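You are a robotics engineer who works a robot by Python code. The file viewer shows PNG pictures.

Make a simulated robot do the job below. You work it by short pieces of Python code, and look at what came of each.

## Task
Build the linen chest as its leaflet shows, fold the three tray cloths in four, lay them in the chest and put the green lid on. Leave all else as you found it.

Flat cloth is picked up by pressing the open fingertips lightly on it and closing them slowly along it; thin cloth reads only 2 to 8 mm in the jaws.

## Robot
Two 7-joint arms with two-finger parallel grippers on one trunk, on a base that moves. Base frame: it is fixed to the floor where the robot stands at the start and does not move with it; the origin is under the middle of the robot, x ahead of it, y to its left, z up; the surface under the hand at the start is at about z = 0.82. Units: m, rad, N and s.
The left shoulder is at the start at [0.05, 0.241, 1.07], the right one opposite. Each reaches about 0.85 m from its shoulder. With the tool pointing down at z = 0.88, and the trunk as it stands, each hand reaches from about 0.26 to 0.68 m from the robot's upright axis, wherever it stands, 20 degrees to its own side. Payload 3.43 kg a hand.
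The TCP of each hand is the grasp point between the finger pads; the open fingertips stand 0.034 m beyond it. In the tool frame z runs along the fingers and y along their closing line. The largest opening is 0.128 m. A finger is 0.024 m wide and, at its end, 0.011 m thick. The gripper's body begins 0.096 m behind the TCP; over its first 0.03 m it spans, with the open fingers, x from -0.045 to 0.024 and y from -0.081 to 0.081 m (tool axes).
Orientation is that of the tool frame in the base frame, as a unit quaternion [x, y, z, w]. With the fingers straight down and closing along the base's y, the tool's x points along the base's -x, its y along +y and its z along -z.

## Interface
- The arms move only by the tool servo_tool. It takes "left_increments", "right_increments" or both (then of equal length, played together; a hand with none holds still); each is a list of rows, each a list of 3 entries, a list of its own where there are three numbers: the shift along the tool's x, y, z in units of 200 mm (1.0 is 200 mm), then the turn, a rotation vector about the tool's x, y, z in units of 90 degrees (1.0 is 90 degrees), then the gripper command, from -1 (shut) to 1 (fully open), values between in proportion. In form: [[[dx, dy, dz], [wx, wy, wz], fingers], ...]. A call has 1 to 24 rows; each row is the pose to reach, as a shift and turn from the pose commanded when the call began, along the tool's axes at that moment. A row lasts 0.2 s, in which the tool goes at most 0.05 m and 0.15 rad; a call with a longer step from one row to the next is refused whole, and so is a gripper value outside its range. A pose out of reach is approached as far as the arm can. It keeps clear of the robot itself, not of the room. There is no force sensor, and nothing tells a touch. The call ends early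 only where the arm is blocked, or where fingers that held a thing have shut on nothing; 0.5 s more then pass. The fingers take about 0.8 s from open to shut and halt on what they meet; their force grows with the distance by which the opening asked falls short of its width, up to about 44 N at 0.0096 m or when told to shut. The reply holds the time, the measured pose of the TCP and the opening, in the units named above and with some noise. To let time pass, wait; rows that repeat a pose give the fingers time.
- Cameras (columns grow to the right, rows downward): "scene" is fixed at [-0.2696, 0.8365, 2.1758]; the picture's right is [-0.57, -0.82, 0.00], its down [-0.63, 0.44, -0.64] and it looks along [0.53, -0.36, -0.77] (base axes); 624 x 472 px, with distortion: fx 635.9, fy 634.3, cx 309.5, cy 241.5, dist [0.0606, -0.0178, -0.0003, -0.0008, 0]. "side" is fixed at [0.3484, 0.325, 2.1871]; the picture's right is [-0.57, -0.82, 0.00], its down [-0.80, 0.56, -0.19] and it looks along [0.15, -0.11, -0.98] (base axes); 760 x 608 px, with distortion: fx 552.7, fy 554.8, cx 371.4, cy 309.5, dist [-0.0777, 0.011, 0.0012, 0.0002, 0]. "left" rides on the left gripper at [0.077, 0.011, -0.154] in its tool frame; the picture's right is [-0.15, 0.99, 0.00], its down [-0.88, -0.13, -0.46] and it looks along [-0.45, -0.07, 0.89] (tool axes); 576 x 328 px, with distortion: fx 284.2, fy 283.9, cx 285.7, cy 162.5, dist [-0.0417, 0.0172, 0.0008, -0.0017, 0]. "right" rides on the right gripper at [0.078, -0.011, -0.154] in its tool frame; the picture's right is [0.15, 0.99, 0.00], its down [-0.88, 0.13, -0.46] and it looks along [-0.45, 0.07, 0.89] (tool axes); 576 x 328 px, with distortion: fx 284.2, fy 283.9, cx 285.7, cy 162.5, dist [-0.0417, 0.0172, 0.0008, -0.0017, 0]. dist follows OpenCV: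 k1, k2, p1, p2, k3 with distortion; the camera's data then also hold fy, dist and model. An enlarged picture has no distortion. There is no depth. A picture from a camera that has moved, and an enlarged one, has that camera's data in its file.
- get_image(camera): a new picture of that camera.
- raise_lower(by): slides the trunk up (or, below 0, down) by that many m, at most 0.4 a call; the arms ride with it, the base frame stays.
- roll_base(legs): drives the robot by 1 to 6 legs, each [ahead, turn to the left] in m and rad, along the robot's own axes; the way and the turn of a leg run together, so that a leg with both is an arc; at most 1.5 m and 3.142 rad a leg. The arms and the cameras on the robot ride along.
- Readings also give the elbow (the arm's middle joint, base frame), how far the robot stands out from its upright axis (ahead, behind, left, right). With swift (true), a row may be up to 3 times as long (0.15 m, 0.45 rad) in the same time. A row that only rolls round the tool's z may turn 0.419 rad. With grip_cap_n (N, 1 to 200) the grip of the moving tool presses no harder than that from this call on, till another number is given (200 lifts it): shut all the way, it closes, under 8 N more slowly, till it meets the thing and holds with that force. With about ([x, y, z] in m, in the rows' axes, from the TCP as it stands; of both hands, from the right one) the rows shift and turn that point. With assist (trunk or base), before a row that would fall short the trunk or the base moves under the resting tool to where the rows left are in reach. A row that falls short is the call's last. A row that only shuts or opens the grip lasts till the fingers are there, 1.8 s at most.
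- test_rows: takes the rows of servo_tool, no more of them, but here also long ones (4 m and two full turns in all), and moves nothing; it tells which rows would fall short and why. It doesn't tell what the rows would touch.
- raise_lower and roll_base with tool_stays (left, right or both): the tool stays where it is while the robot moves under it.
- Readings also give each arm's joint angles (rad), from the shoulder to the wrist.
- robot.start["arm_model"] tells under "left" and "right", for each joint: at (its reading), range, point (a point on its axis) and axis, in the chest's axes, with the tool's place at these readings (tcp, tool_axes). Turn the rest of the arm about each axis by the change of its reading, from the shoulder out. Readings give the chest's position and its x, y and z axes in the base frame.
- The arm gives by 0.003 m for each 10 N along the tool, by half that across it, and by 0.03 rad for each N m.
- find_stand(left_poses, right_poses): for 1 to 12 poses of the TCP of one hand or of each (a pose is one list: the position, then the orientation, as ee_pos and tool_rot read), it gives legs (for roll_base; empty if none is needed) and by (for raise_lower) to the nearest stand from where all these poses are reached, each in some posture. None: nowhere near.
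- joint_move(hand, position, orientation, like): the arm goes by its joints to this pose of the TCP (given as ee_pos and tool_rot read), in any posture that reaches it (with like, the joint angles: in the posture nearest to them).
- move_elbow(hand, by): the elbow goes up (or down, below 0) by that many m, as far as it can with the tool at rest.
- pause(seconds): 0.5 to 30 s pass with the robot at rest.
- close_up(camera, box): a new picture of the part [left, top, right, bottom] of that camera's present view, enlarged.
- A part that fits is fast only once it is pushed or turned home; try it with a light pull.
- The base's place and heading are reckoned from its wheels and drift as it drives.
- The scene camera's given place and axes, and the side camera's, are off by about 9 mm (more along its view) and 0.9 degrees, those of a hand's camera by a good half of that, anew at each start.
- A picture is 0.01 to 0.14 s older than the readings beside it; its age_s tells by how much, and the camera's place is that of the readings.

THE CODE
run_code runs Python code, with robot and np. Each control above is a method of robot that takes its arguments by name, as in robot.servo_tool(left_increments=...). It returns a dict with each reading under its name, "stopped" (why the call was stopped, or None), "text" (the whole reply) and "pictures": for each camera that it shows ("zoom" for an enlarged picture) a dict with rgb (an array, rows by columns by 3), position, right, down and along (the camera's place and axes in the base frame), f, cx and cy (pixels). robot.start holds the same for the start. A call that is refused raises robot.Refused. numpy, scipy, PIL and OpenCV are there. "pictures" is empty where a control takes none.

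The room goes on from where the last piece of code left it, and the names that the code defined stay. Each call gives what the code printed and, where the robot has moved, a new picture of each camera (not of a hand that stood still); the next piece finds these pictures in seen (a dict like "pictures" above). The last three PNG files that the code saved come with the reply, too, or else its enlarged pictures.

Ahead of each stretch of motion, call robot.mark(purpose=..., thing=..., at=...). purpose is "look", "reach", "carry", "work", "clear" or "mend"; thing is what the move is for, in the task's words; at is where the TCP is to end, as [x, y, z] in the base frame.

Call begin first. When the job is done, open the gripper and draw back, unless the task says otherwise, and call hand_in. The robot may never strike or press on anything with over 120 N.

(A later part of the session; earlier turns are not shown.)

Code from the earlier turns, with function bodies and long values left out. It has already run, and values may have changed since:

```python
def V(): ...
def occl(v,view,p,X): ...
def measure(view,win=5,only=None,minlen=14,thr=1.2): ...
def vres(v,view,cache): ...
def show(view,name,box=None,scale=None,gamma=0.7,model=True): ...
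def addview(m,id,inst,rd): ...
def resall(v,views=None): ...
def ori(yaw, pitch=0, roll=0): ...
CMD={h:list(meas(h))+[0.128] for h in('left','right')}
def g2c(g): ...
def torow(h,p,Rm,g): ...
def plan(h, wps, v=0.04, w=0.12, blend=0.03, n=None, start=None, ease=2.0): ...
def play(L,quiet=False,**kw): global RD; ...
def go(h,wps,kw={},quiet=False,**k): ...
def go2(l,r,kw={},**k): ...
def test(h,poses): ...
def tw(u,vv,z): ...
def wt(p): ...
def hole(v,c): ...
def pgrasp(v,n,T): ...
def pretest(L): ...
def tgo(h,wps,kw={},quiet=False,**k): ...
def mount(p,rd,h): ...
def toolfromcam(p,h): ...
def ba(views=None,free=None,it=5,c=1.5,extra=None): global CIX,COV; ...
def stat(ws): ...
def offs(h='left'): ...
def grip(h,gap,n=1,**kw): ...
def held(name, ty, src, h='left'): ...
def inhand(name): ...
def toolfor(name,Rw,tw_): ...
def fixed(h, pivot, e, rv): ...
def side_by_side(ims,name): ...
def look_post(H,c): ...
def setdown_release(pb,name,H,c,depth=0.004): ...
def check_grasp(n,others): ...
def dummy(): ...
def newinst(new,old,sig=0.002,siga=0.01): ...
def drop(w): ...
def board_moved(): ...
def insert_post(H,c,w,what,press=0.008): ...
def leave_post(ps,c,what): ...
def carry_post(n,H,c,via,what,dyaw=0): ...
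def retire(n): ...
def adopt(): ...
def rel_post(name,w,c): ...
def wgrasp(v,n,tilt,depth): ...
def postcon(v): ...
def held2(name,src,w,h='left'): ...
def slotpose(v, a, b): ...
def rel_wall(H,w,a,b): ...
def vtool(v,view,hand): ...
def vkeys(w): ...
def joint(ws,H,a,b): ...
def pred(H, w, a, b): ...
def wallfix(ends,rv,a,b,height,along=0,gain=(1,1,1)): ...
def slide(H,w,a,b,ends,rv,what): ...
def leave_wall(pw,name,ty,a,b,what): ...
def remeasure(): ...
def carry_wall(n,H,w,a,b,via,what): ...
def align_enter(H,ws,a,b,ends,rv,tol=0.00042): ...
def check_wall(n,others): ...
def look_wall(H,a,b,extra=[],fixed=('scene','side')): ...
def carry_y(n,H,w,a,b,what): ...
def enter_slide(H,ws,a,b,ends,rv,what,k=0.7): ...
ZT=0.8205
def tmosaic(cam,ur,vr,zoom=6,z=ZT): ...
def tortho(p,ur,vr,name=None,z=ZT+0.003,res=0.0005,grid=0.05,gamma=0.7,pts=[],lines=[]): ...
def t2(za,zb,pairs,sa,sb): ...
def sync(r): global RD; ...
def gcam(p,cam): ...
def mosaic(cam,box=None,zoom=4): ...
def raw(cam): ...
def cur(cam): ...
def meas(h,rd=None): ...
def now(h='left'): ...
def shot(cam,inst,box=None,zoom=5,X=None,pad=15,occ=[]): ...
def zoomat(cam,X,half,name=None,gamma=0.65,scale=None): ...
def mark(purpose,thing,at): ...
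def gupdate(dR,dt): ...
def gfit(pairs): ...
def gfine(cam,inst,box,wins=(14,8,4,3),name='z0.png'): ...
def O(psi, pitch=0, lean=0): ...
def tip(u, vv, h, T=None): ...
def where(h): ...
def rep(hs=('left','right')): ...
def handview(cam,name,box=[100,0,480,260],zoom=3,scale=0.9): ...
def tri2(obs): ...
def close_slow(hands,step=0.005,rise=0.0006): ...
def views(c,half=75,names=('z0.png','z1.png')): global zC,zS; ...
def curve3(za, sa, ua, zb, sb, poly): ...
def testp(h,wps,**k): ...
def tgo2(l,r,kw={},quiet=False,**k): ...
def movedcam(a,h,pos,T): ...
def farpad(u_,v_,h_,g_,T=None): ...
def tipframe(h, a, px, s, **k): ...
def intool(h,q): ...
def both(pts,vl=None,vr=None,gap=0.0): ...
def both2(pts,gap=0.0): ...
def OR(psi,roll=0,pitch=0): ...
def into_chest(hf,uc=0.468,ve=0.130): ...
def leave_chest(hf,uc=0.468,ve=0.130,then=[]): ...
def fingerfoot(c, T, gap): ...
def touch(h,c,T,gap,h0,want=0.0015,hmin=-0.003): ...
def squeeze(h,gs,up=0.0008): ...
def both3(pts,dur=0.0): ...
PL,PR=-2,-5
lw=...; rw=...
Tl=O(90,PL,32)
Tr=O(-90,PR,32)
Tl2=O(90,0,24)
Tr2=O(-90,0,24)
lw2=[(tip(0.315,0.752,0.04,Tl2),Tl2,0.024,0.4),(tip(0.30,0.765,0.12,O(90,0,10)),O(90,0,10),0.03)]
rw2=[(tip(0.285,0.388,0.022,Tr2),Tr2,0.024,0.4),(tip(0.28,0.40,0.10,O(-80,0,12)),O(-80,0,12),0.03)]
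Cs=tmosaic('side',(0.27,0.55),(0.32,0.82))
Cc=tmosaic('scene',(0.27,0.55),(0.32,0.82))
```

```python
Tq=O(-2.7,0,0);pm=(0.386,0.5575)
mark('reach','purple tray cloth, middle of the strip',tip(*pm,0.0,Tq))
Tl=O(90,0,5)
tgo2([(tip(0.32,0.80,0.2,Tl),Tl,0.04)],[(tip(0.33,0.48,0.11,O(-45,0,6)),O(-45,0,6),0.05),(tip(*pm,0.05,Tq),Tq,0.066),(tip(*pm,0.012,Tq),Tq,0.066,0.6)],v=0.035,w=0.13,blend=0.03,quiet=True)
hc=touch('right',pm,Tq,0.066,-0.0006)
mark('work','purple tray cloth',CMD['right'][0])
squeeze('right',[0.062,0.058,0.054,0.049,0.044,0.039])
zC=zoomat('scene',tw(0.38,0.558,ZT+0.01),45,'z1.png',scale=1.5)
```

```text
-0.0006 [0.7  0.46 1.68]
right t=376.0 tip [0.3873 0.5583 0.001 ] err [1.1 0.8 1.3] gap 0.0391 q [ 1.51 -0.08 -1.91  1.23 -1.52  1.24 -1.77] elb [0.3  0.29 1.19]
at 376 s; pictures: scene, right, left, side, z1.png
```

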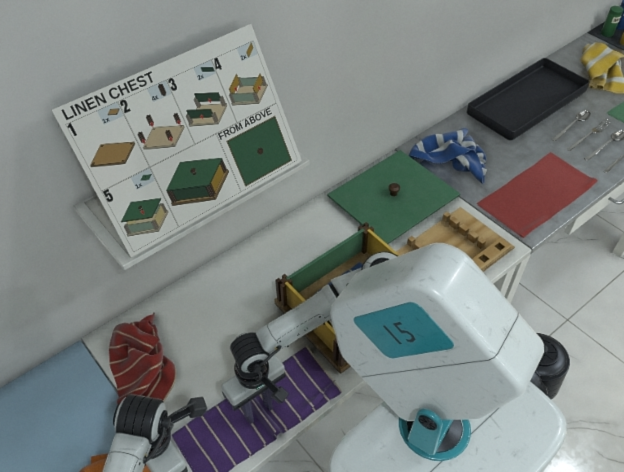

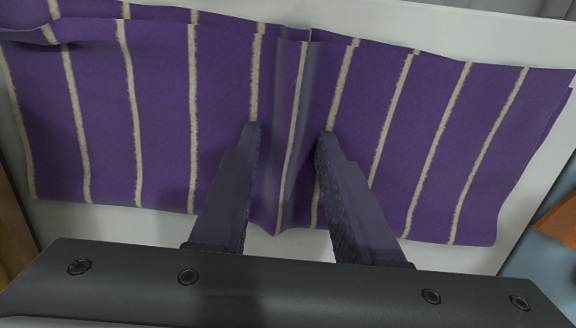

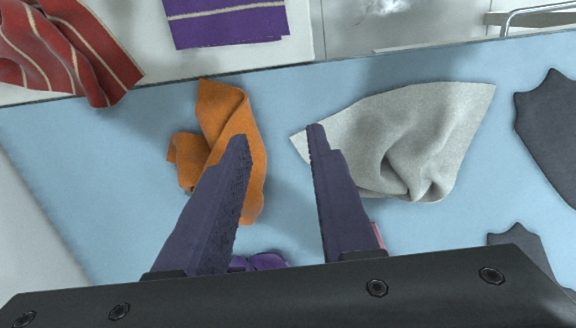

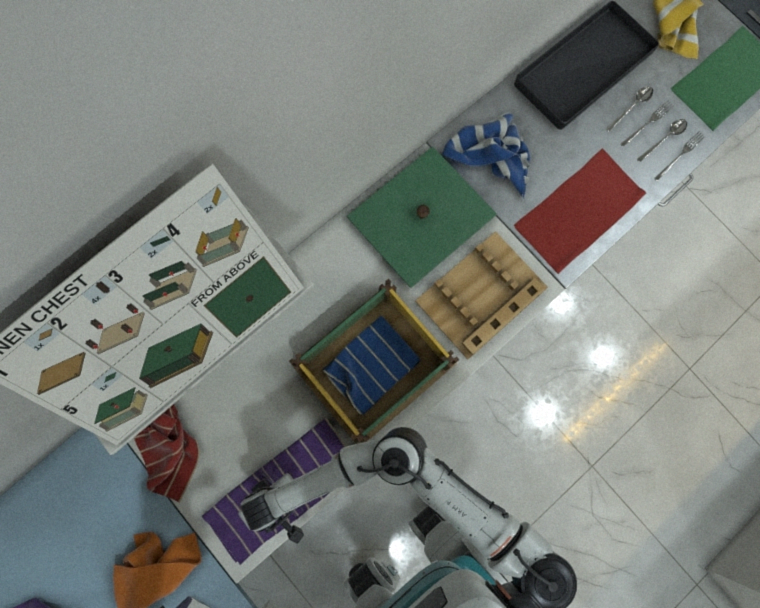

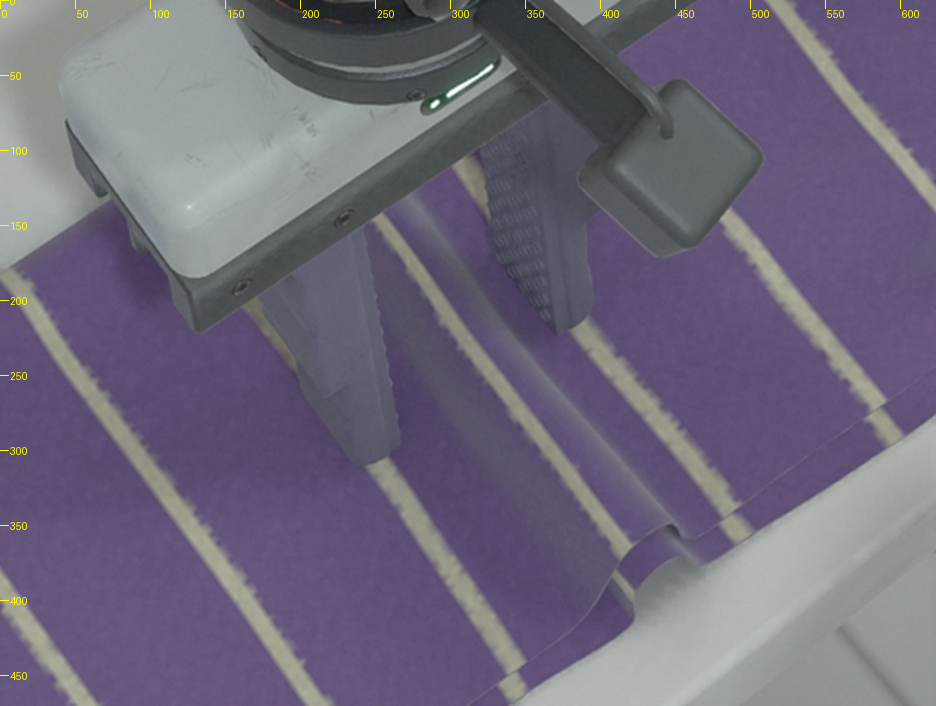

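```python
squeeze('right',[0.033,0.027,0.021,0.014,0.0,0.0])
Tq2=O(0,0,0)
tgo('right',[(tip(*pm,0.04,Tq),Tq,0.0,0.5),(tip(0.395,0.555,0.21,Tq2),Tq2,0.0)],v=0.025,blend=0.02)
zC=zoomat('scene',tw(0.40,0.555,ZT+0.12),70,'z1.png',scale=1.7)
aR=zoomat('right',tw(0.39,0.555,ZT+0.15),100,'z2.png',scale=1.6)
```

```text
right t=388.5 tip [0.3867 0.558  0.0014] err [0.4 0.4 0.6] gap 0.0024 q [ 1.51 -0.08 -1.91  1.24 -1.53  1.23 -1.76] elb [0.3  0.29 1.19]
right t=391.5 tip [0.3954 0.5558 0.2106] err [0.2 0.8 0.6] gap 0.0024 q [ 1.85 -0.03 -1.66  1.25 -1.28  1.56 -1.87] elb [0.29 0.27 1.3 ]
at 393 s; pictures: scene, right, side, z1.png, z2.png
```

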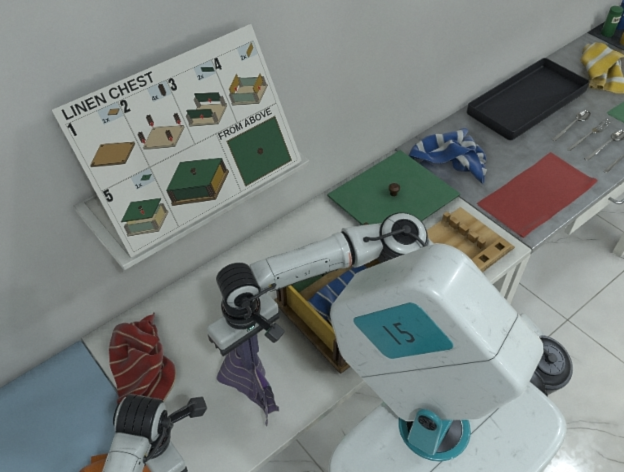

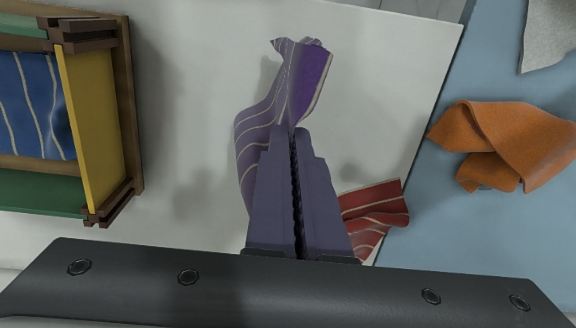

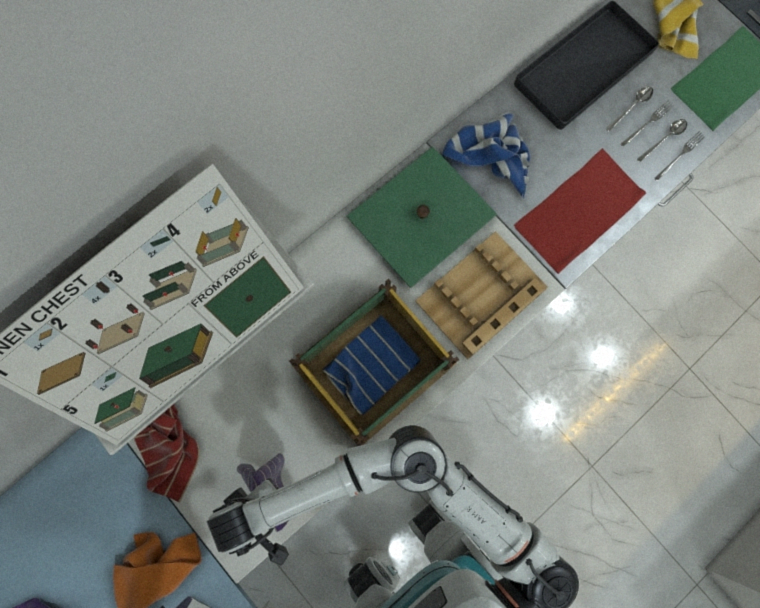

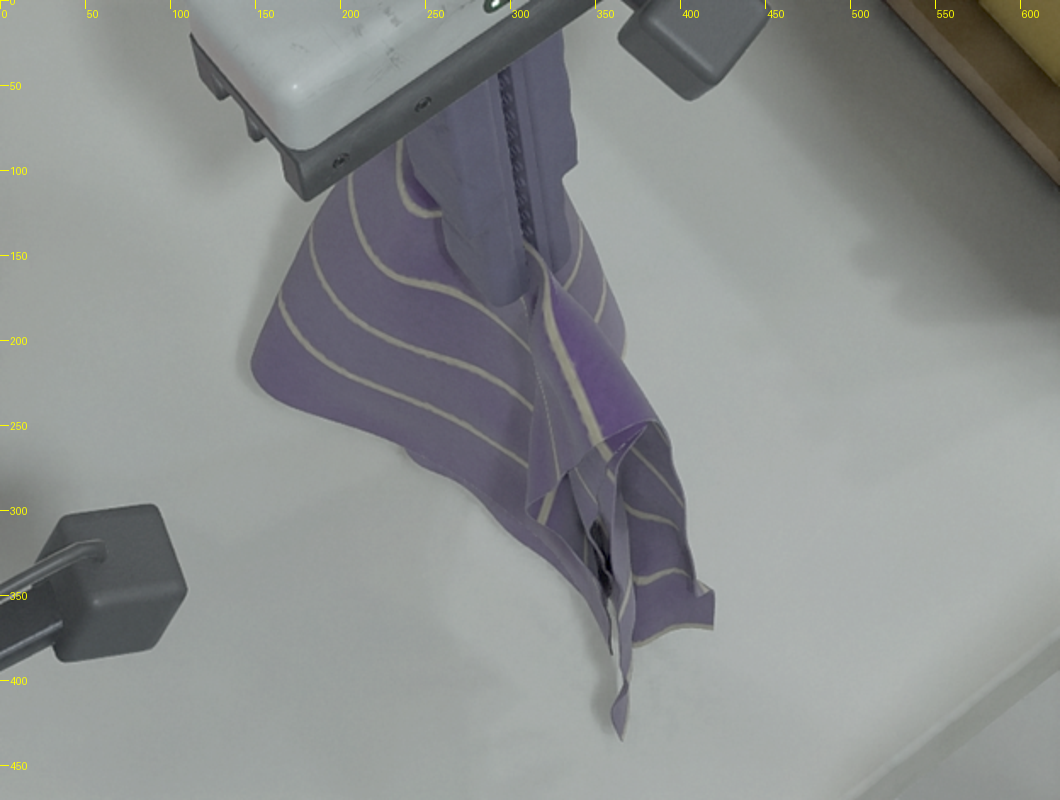

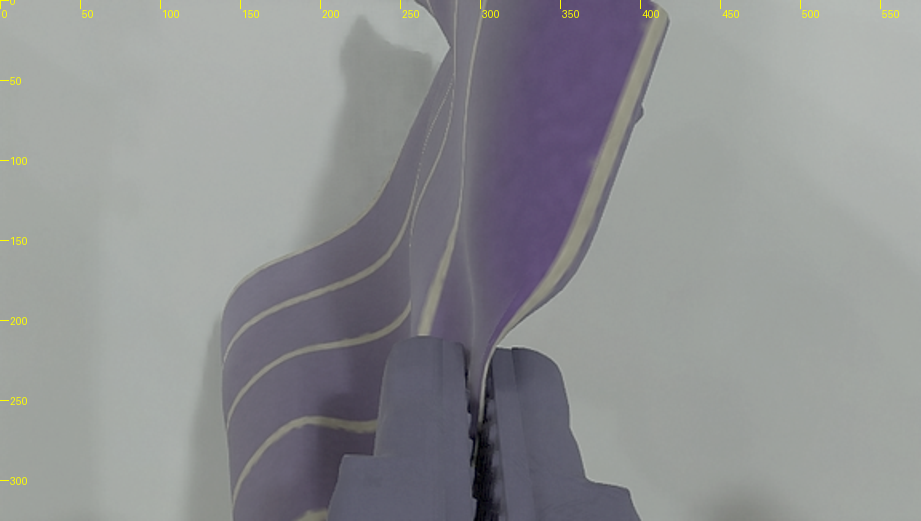

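```python
views((0.41,0.555,ZT+0.10),55)
aR=handview('right','z2.png',[210,20,360,240],5,0.9)
```

```text
at 393 s; pictures: z0.png, z1.png, z2.png
```

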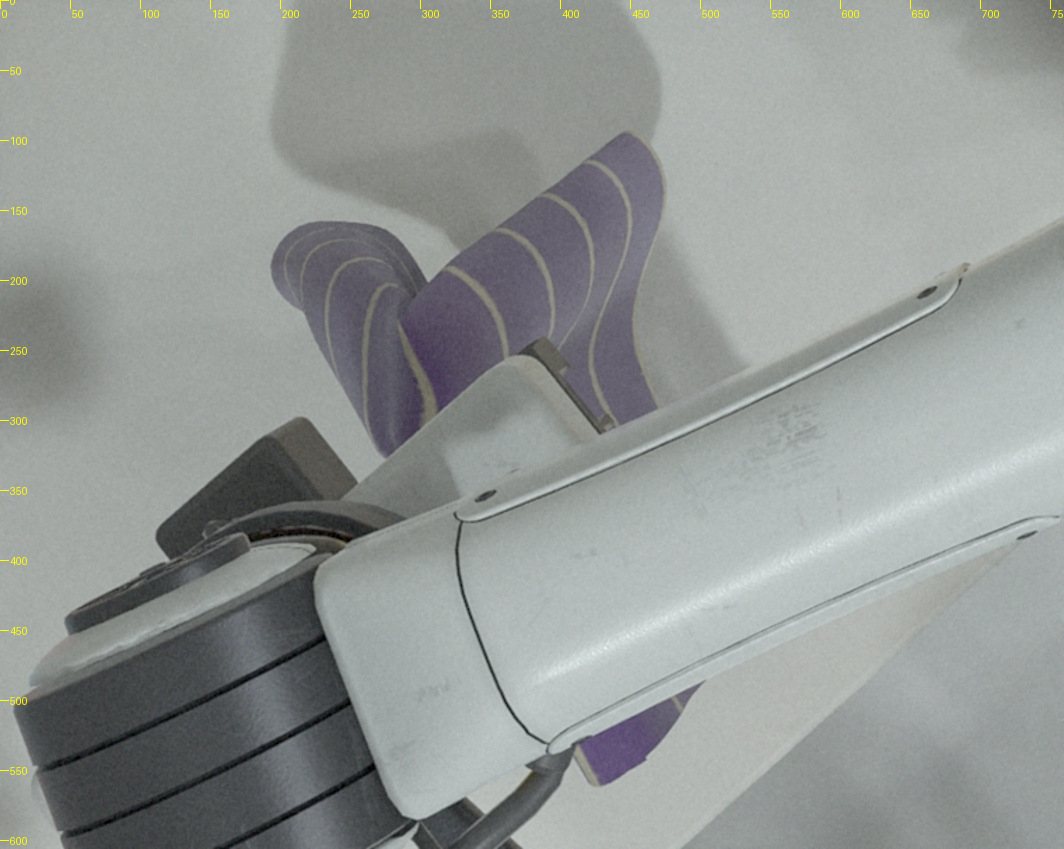

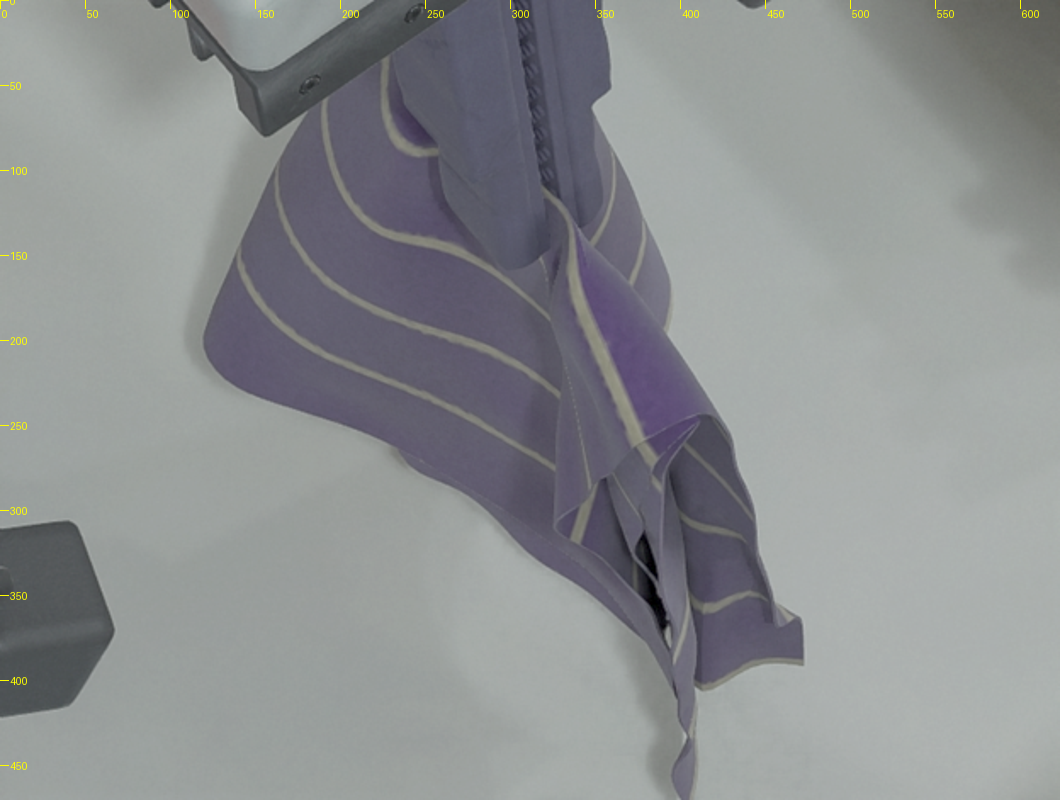

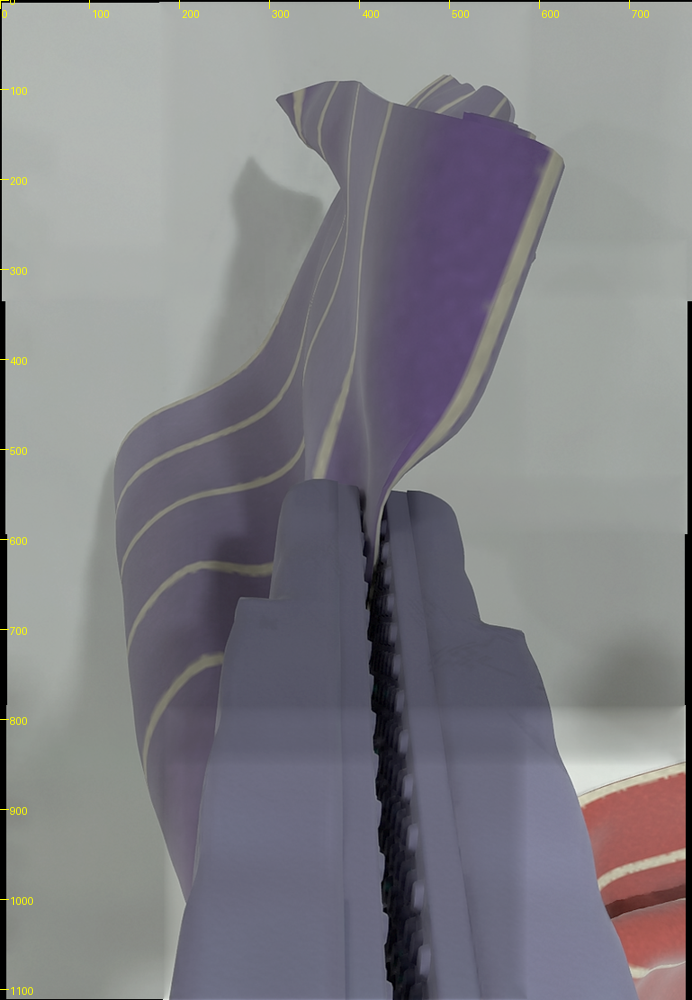

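```python
W=[]
for u_,v_,h_,ro,f_ in [(0.405,0.56,0.175,0,1),(0.415,0.50,0.115,8,0.8),(0.42,0.44,0.06,14,0.8),(0.42,0.405,0.025,15,0.6)]:
    T=OR(0,ro);W.append((tip(u_,v_,h_,T),T,0.0,f_))
mark('work','purple tray cloth',W[-1][0])
tgo('right',W,v=0.025,blend=0.03)
Cs=tmosaic('side',(0.29,0.55),(0.33,0.66));Cc=tmosaic('scene',(0.29,0.55),(0.33,0.66))
tortho(Cs,(0.29,0.55),(0.33,0.66),'z0.png',z=ZT+0.004,res=0.0003);tortho(Cc,(0.29,0.55),(0.33,0.66),'z1.png',z=ZT+0.004,res=0.0003);
```

```text
right t=396.3 tip [0.4213 0.4052 0.0256] err [1.3 0.2 0.6] gap 0.0024 q [ 1.51  0.57 -1.83  1.6  -1.49  1.06 -2.14] elb [0.26 0.09 1.19]
at 396 s; pictures: scene, right, side, z0.png, z1.png
```

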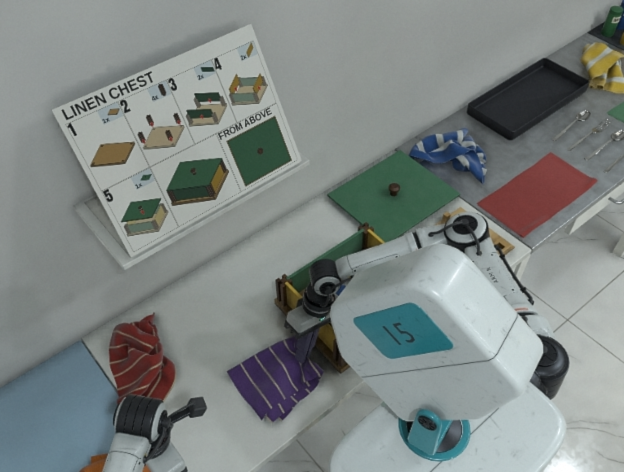

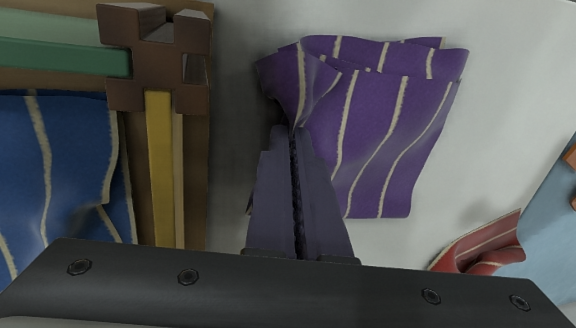

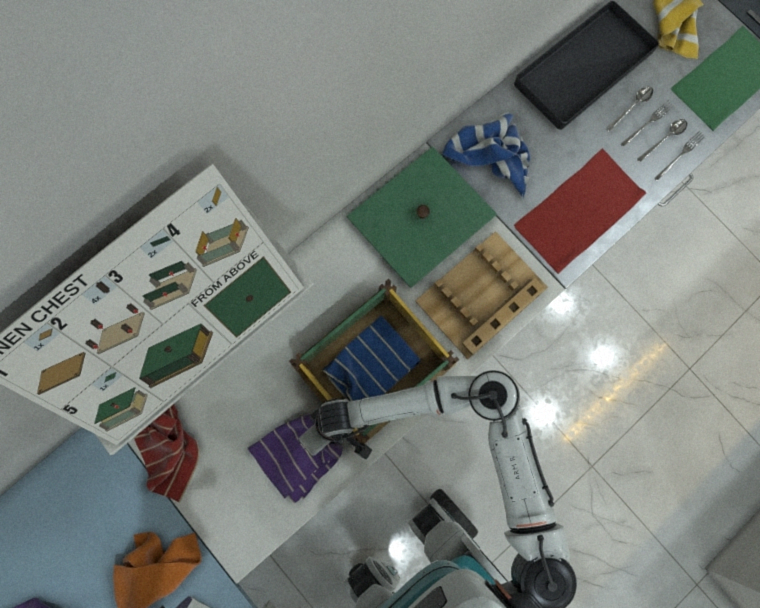

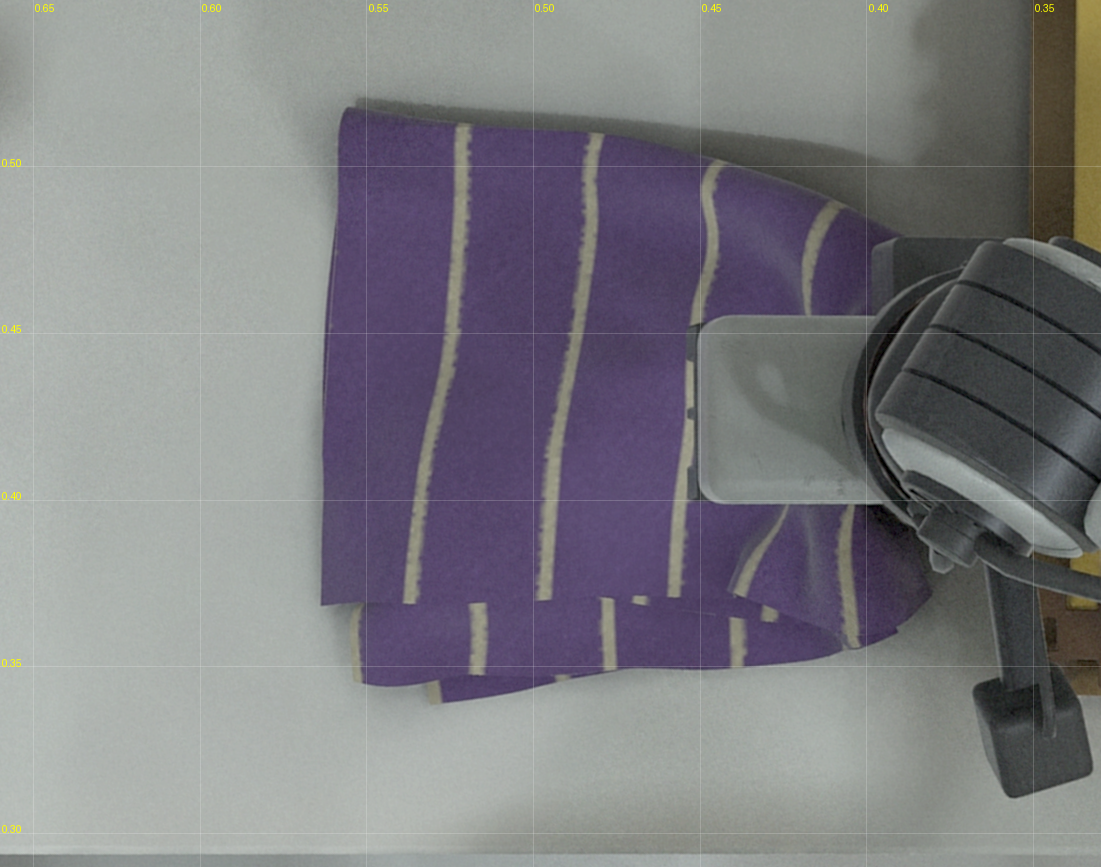

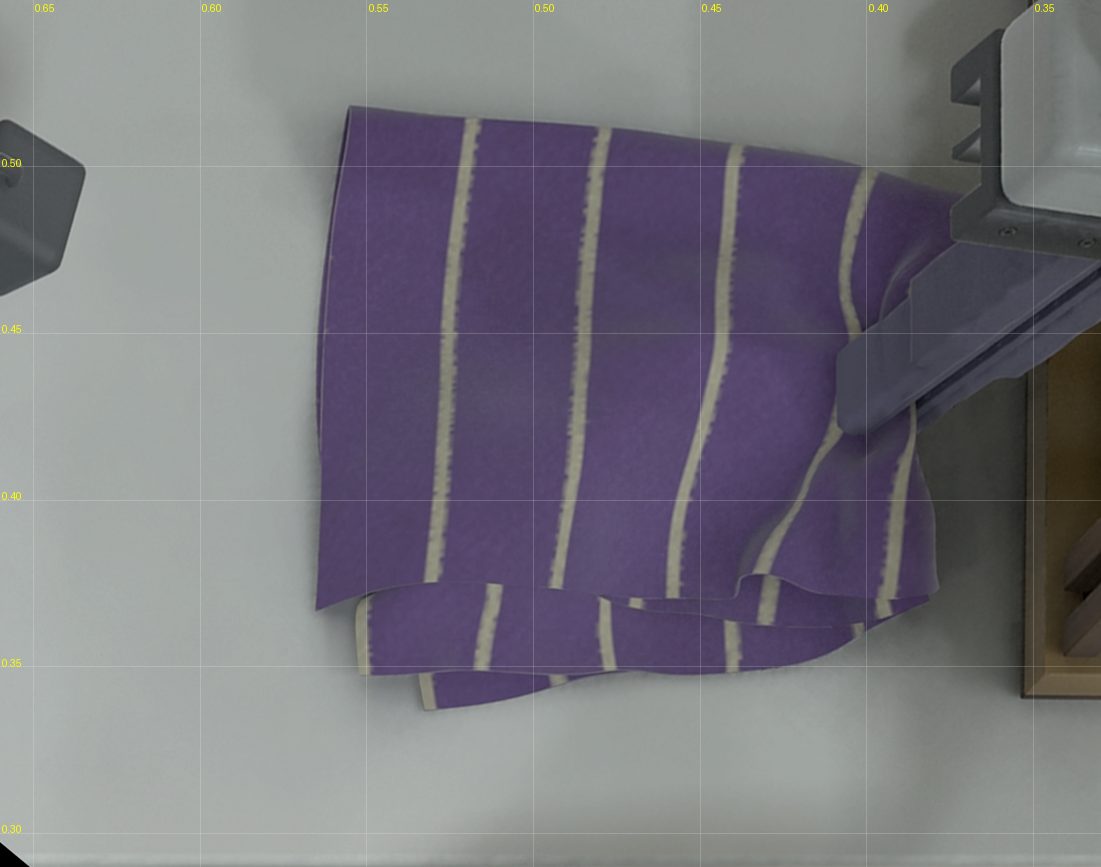

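```python
Tl=O(92,-66);Tr=O(-85,0,5)
mark('mend','purple tray cloth',tip(0.42,0.49,0.30,Tr))
lw=[(tip(0.37,0.75,0.17,O(92,-35)),O(92,-35),0.04),(tip(0.42,0.66,0.14,Tl),Tl,0.036)]
rw=[(tip(0.42,0.45,0.12,OR(0,5)),OR(0,5),0.0),(tip(0.42,0.48,0.23,O(-15,0,2)),O(-15,0,2),0.0),(tip(0.42,0.49,0.30,Tr),Tr,0.0)]
tgo2(lw,rw,v=0.03,w=0.11,blend=0.04)
views((0.42,0.52,ZT+0.17),60)
aL=zoomat('left',tw(0.42,0.54,ZT+0.14),130,'z2.png',scale=1.9)
```

```text
left t=401.0 tip [0.4199 0.6603 0.1398] err [ 0.1  0.4 -0.3] gap 0.0366 q [ 1.35  1.08 -1.72  1.44 -0.36  1.08 -1.76] elb [0.14 0.99 1.18]
right t=401.0 tip [0.4199 0.4904 0.2998] err [-0.3  0.5 -0.2] gap 0.0024 q [ 2.11  0.13 -1.76  1.33 -1.12  1.57 -0.5 ] elb [0.26 0.22 1.37]
at 402 s; pictures: scene, right, left, side, z0.png, z1.png, z2.png
```

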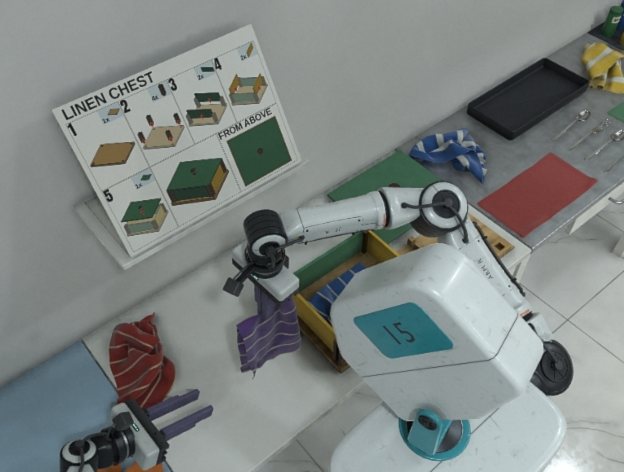

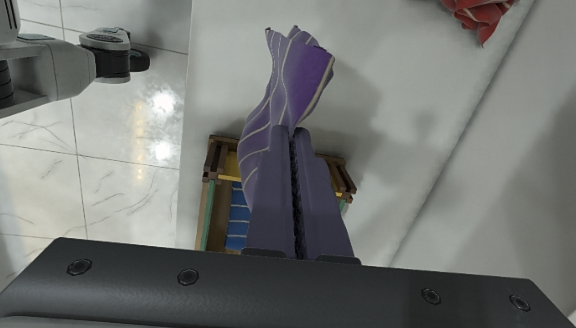

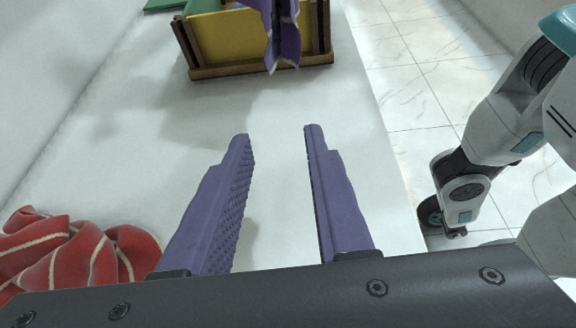

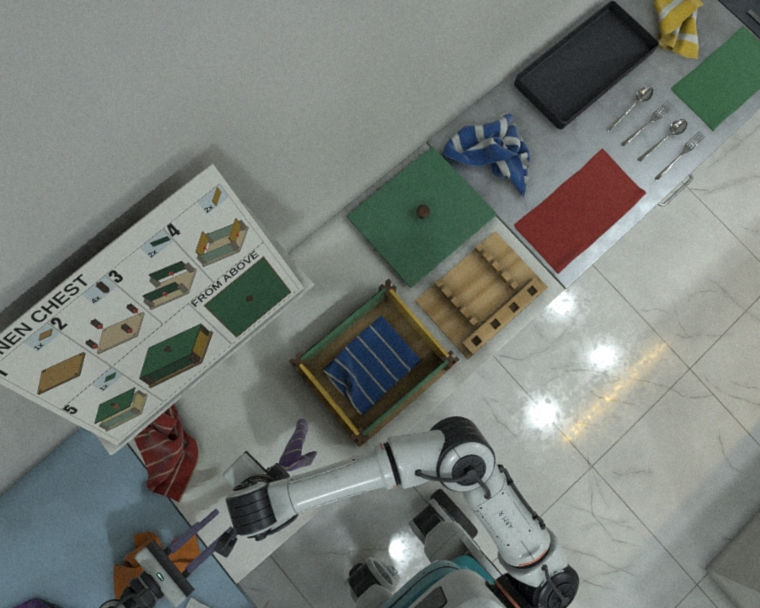

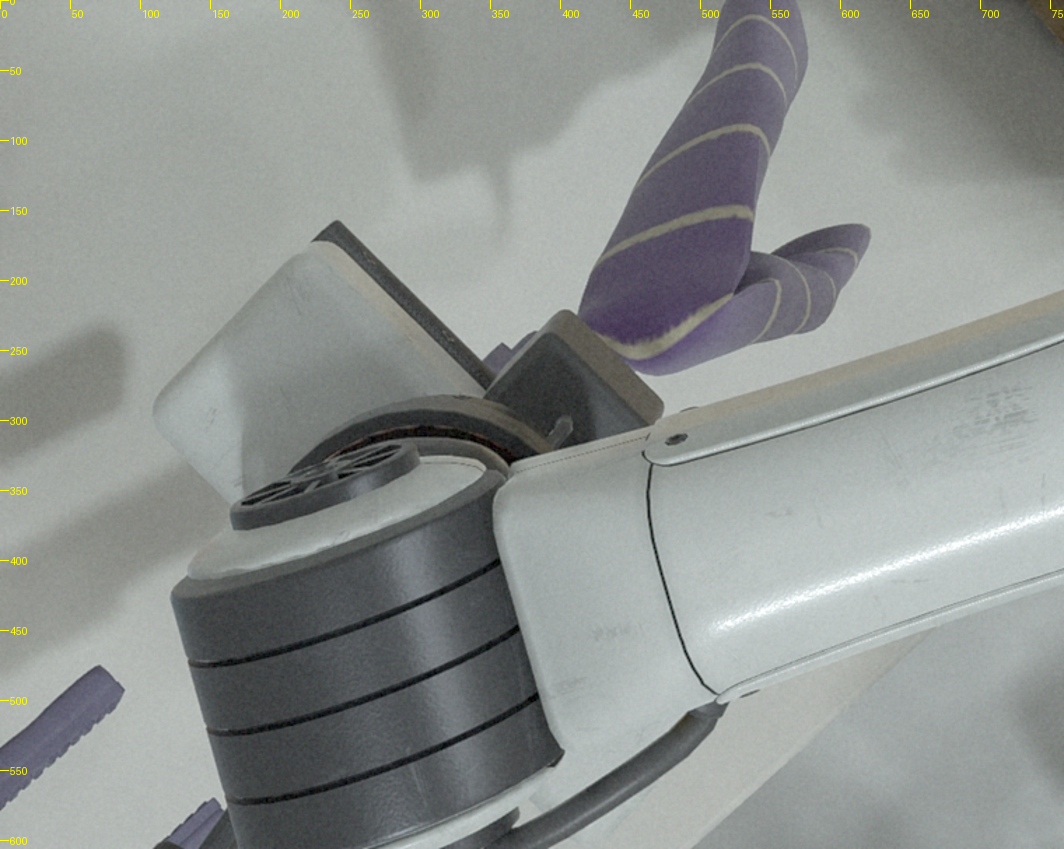

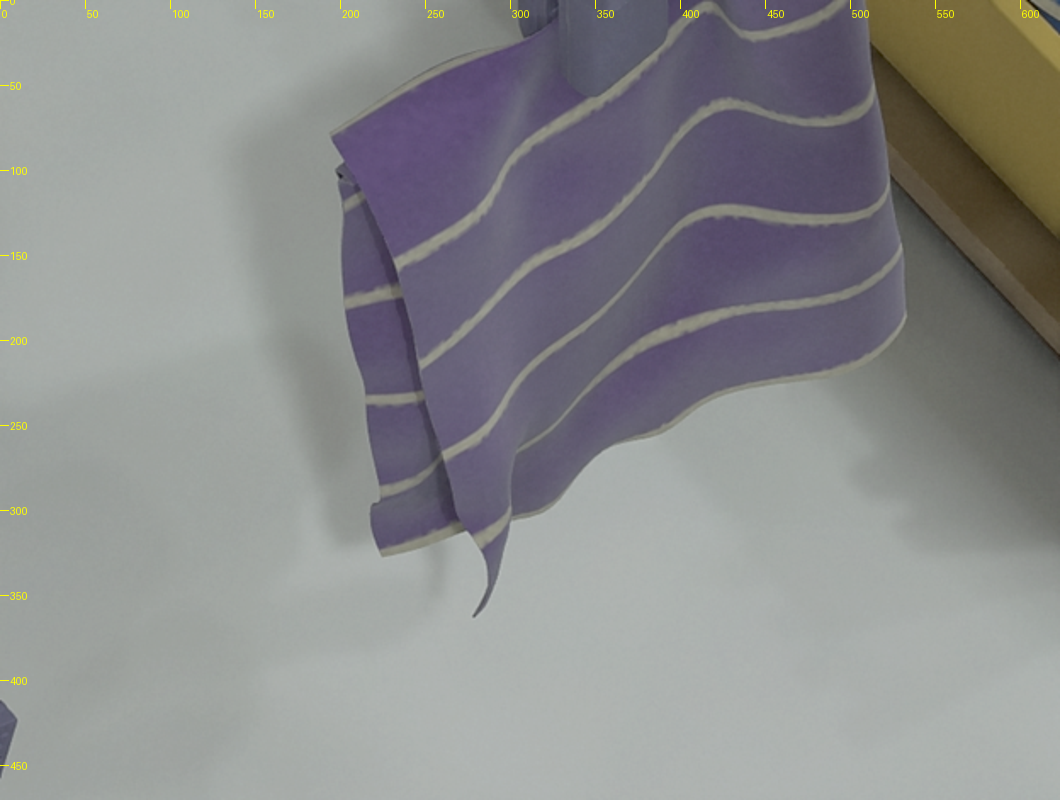

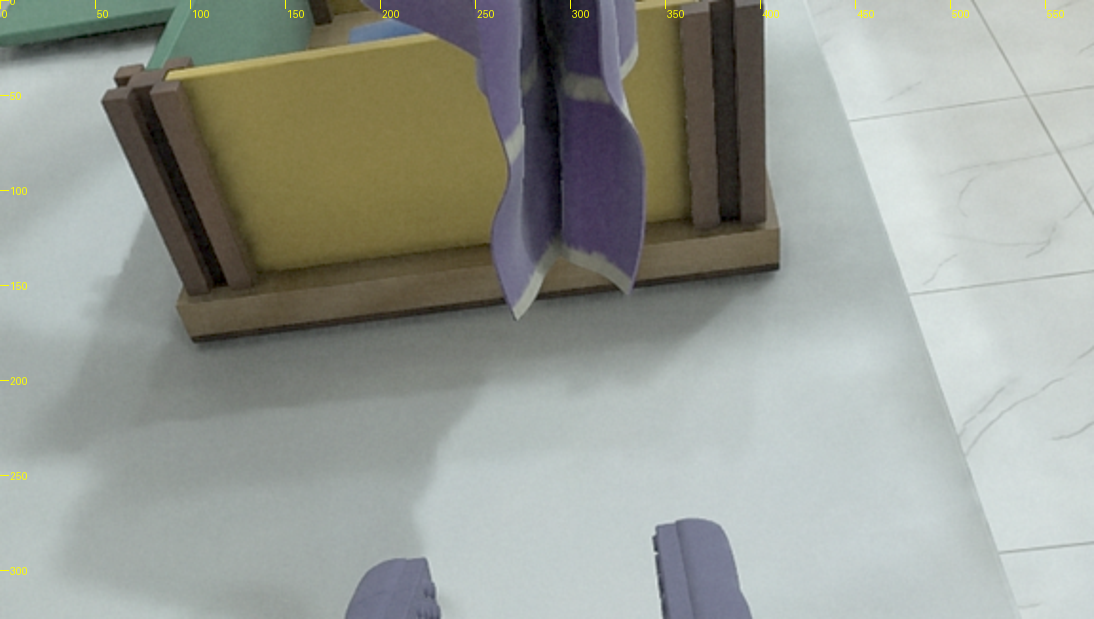

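```python
views((0.42,0.53,ZT+0.15),40)
aL=zoomat('left',tw(0.42,0.54,ZT+0.14),70,'z2.png',scale=1.9)
```

```text
at 402 s; pictures: z0.png, z1.png, z2.png
```

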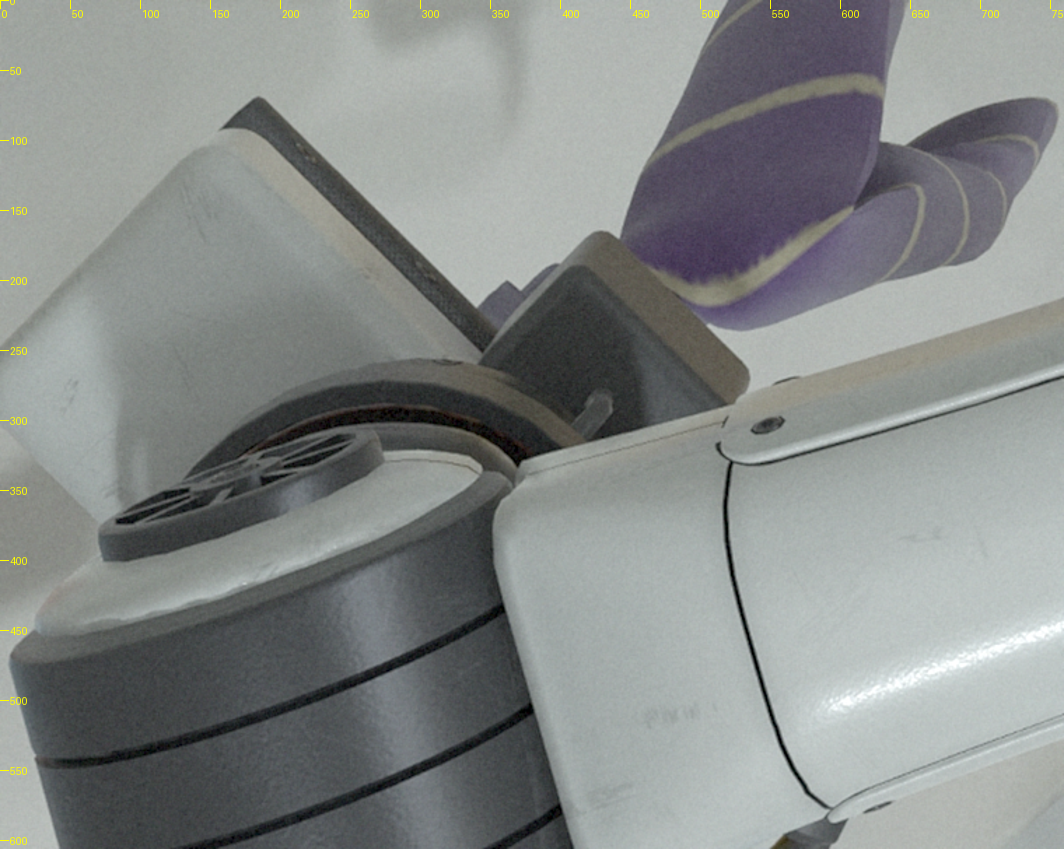

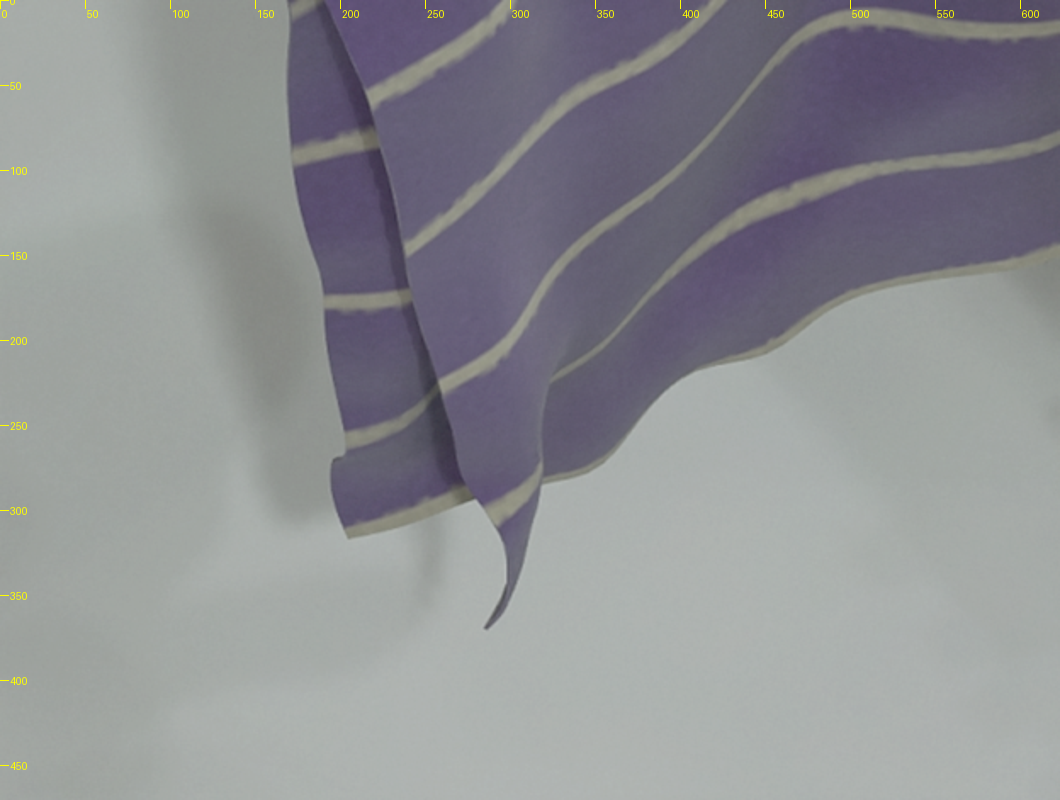

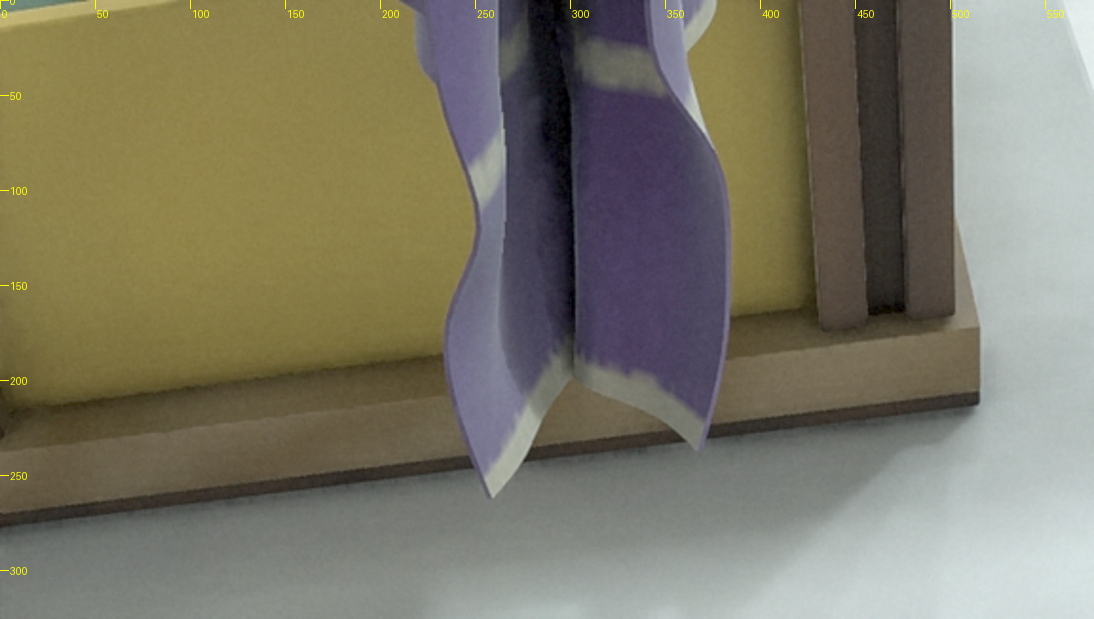

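```python
for nm,a_,b_ in [('S2',(491,497),(348,539)),('s1',(477,188),(346,440)),('S1',(700,450),(485,630)),('S1 s1',(668,88),(492,517))]:
    print(nm,tri2([(aL,a_,1.9),(zC,b_,1.7)]))
print('junction',curve3(aL,1.9,(572,378),zC,1.7,[(348,539),(420,517),(480,495),(540,485),(600,467),(690,375)])[:2])
dummy()
```

```text
S2 (array([0.429 , 0.5619, 0.1293]), [0.0001, 0.0001])
s1 (array([0.4239, 0.5615, 0.168 ]), [0.0004, 0.0004])
S1 (array([0.4028, 0.5539, 0.1269]), [0.0002, 0.0002])
S1 s1 (array([0.3999, 0.5515, 0.1698]), [0.002, 0.002])
junction (array([0.4189, 0.5312, 0.1255]), 0.0)
at 402 s; pictures: d.png
```

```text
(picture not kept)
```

```python
Tl=O(80,-72);f=wt(Tl[:,2]);S2=np.array([0.4285,0.5617,0.142])+[0.001,0,0]
mark('mend','purple tray cloth',tip(*(S2+0.028*f),Tl))
tgo('left',[(tip(*(S2-0.035*f),Tl),Tl,0.019),(tip(*(S2+0.028*f),Tl),Tl,0.019,0.5)],v=0.03,blend=0.02)
aL=zoomat('left',CMD['left'][0]+0.02*Tl[:,2],80,'z2.png',scale=1.9)
zC=zoomat('scene',tw(0.42,0.54,ZT+0.15),36,'z1.png',scale=1.7)
```

```text
left t=404.0 tip [0.4248 0.5362 0.1337] err [-0.1  0.7  0.3] gap 0.0184 q [ 1.29  0.73 -1.69  1.25 -0.3   1.12 -1.82] elb [0.22 0.92 1.14]
at 404 s; pictures: scene, left, side, z2.png, z1.png
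```

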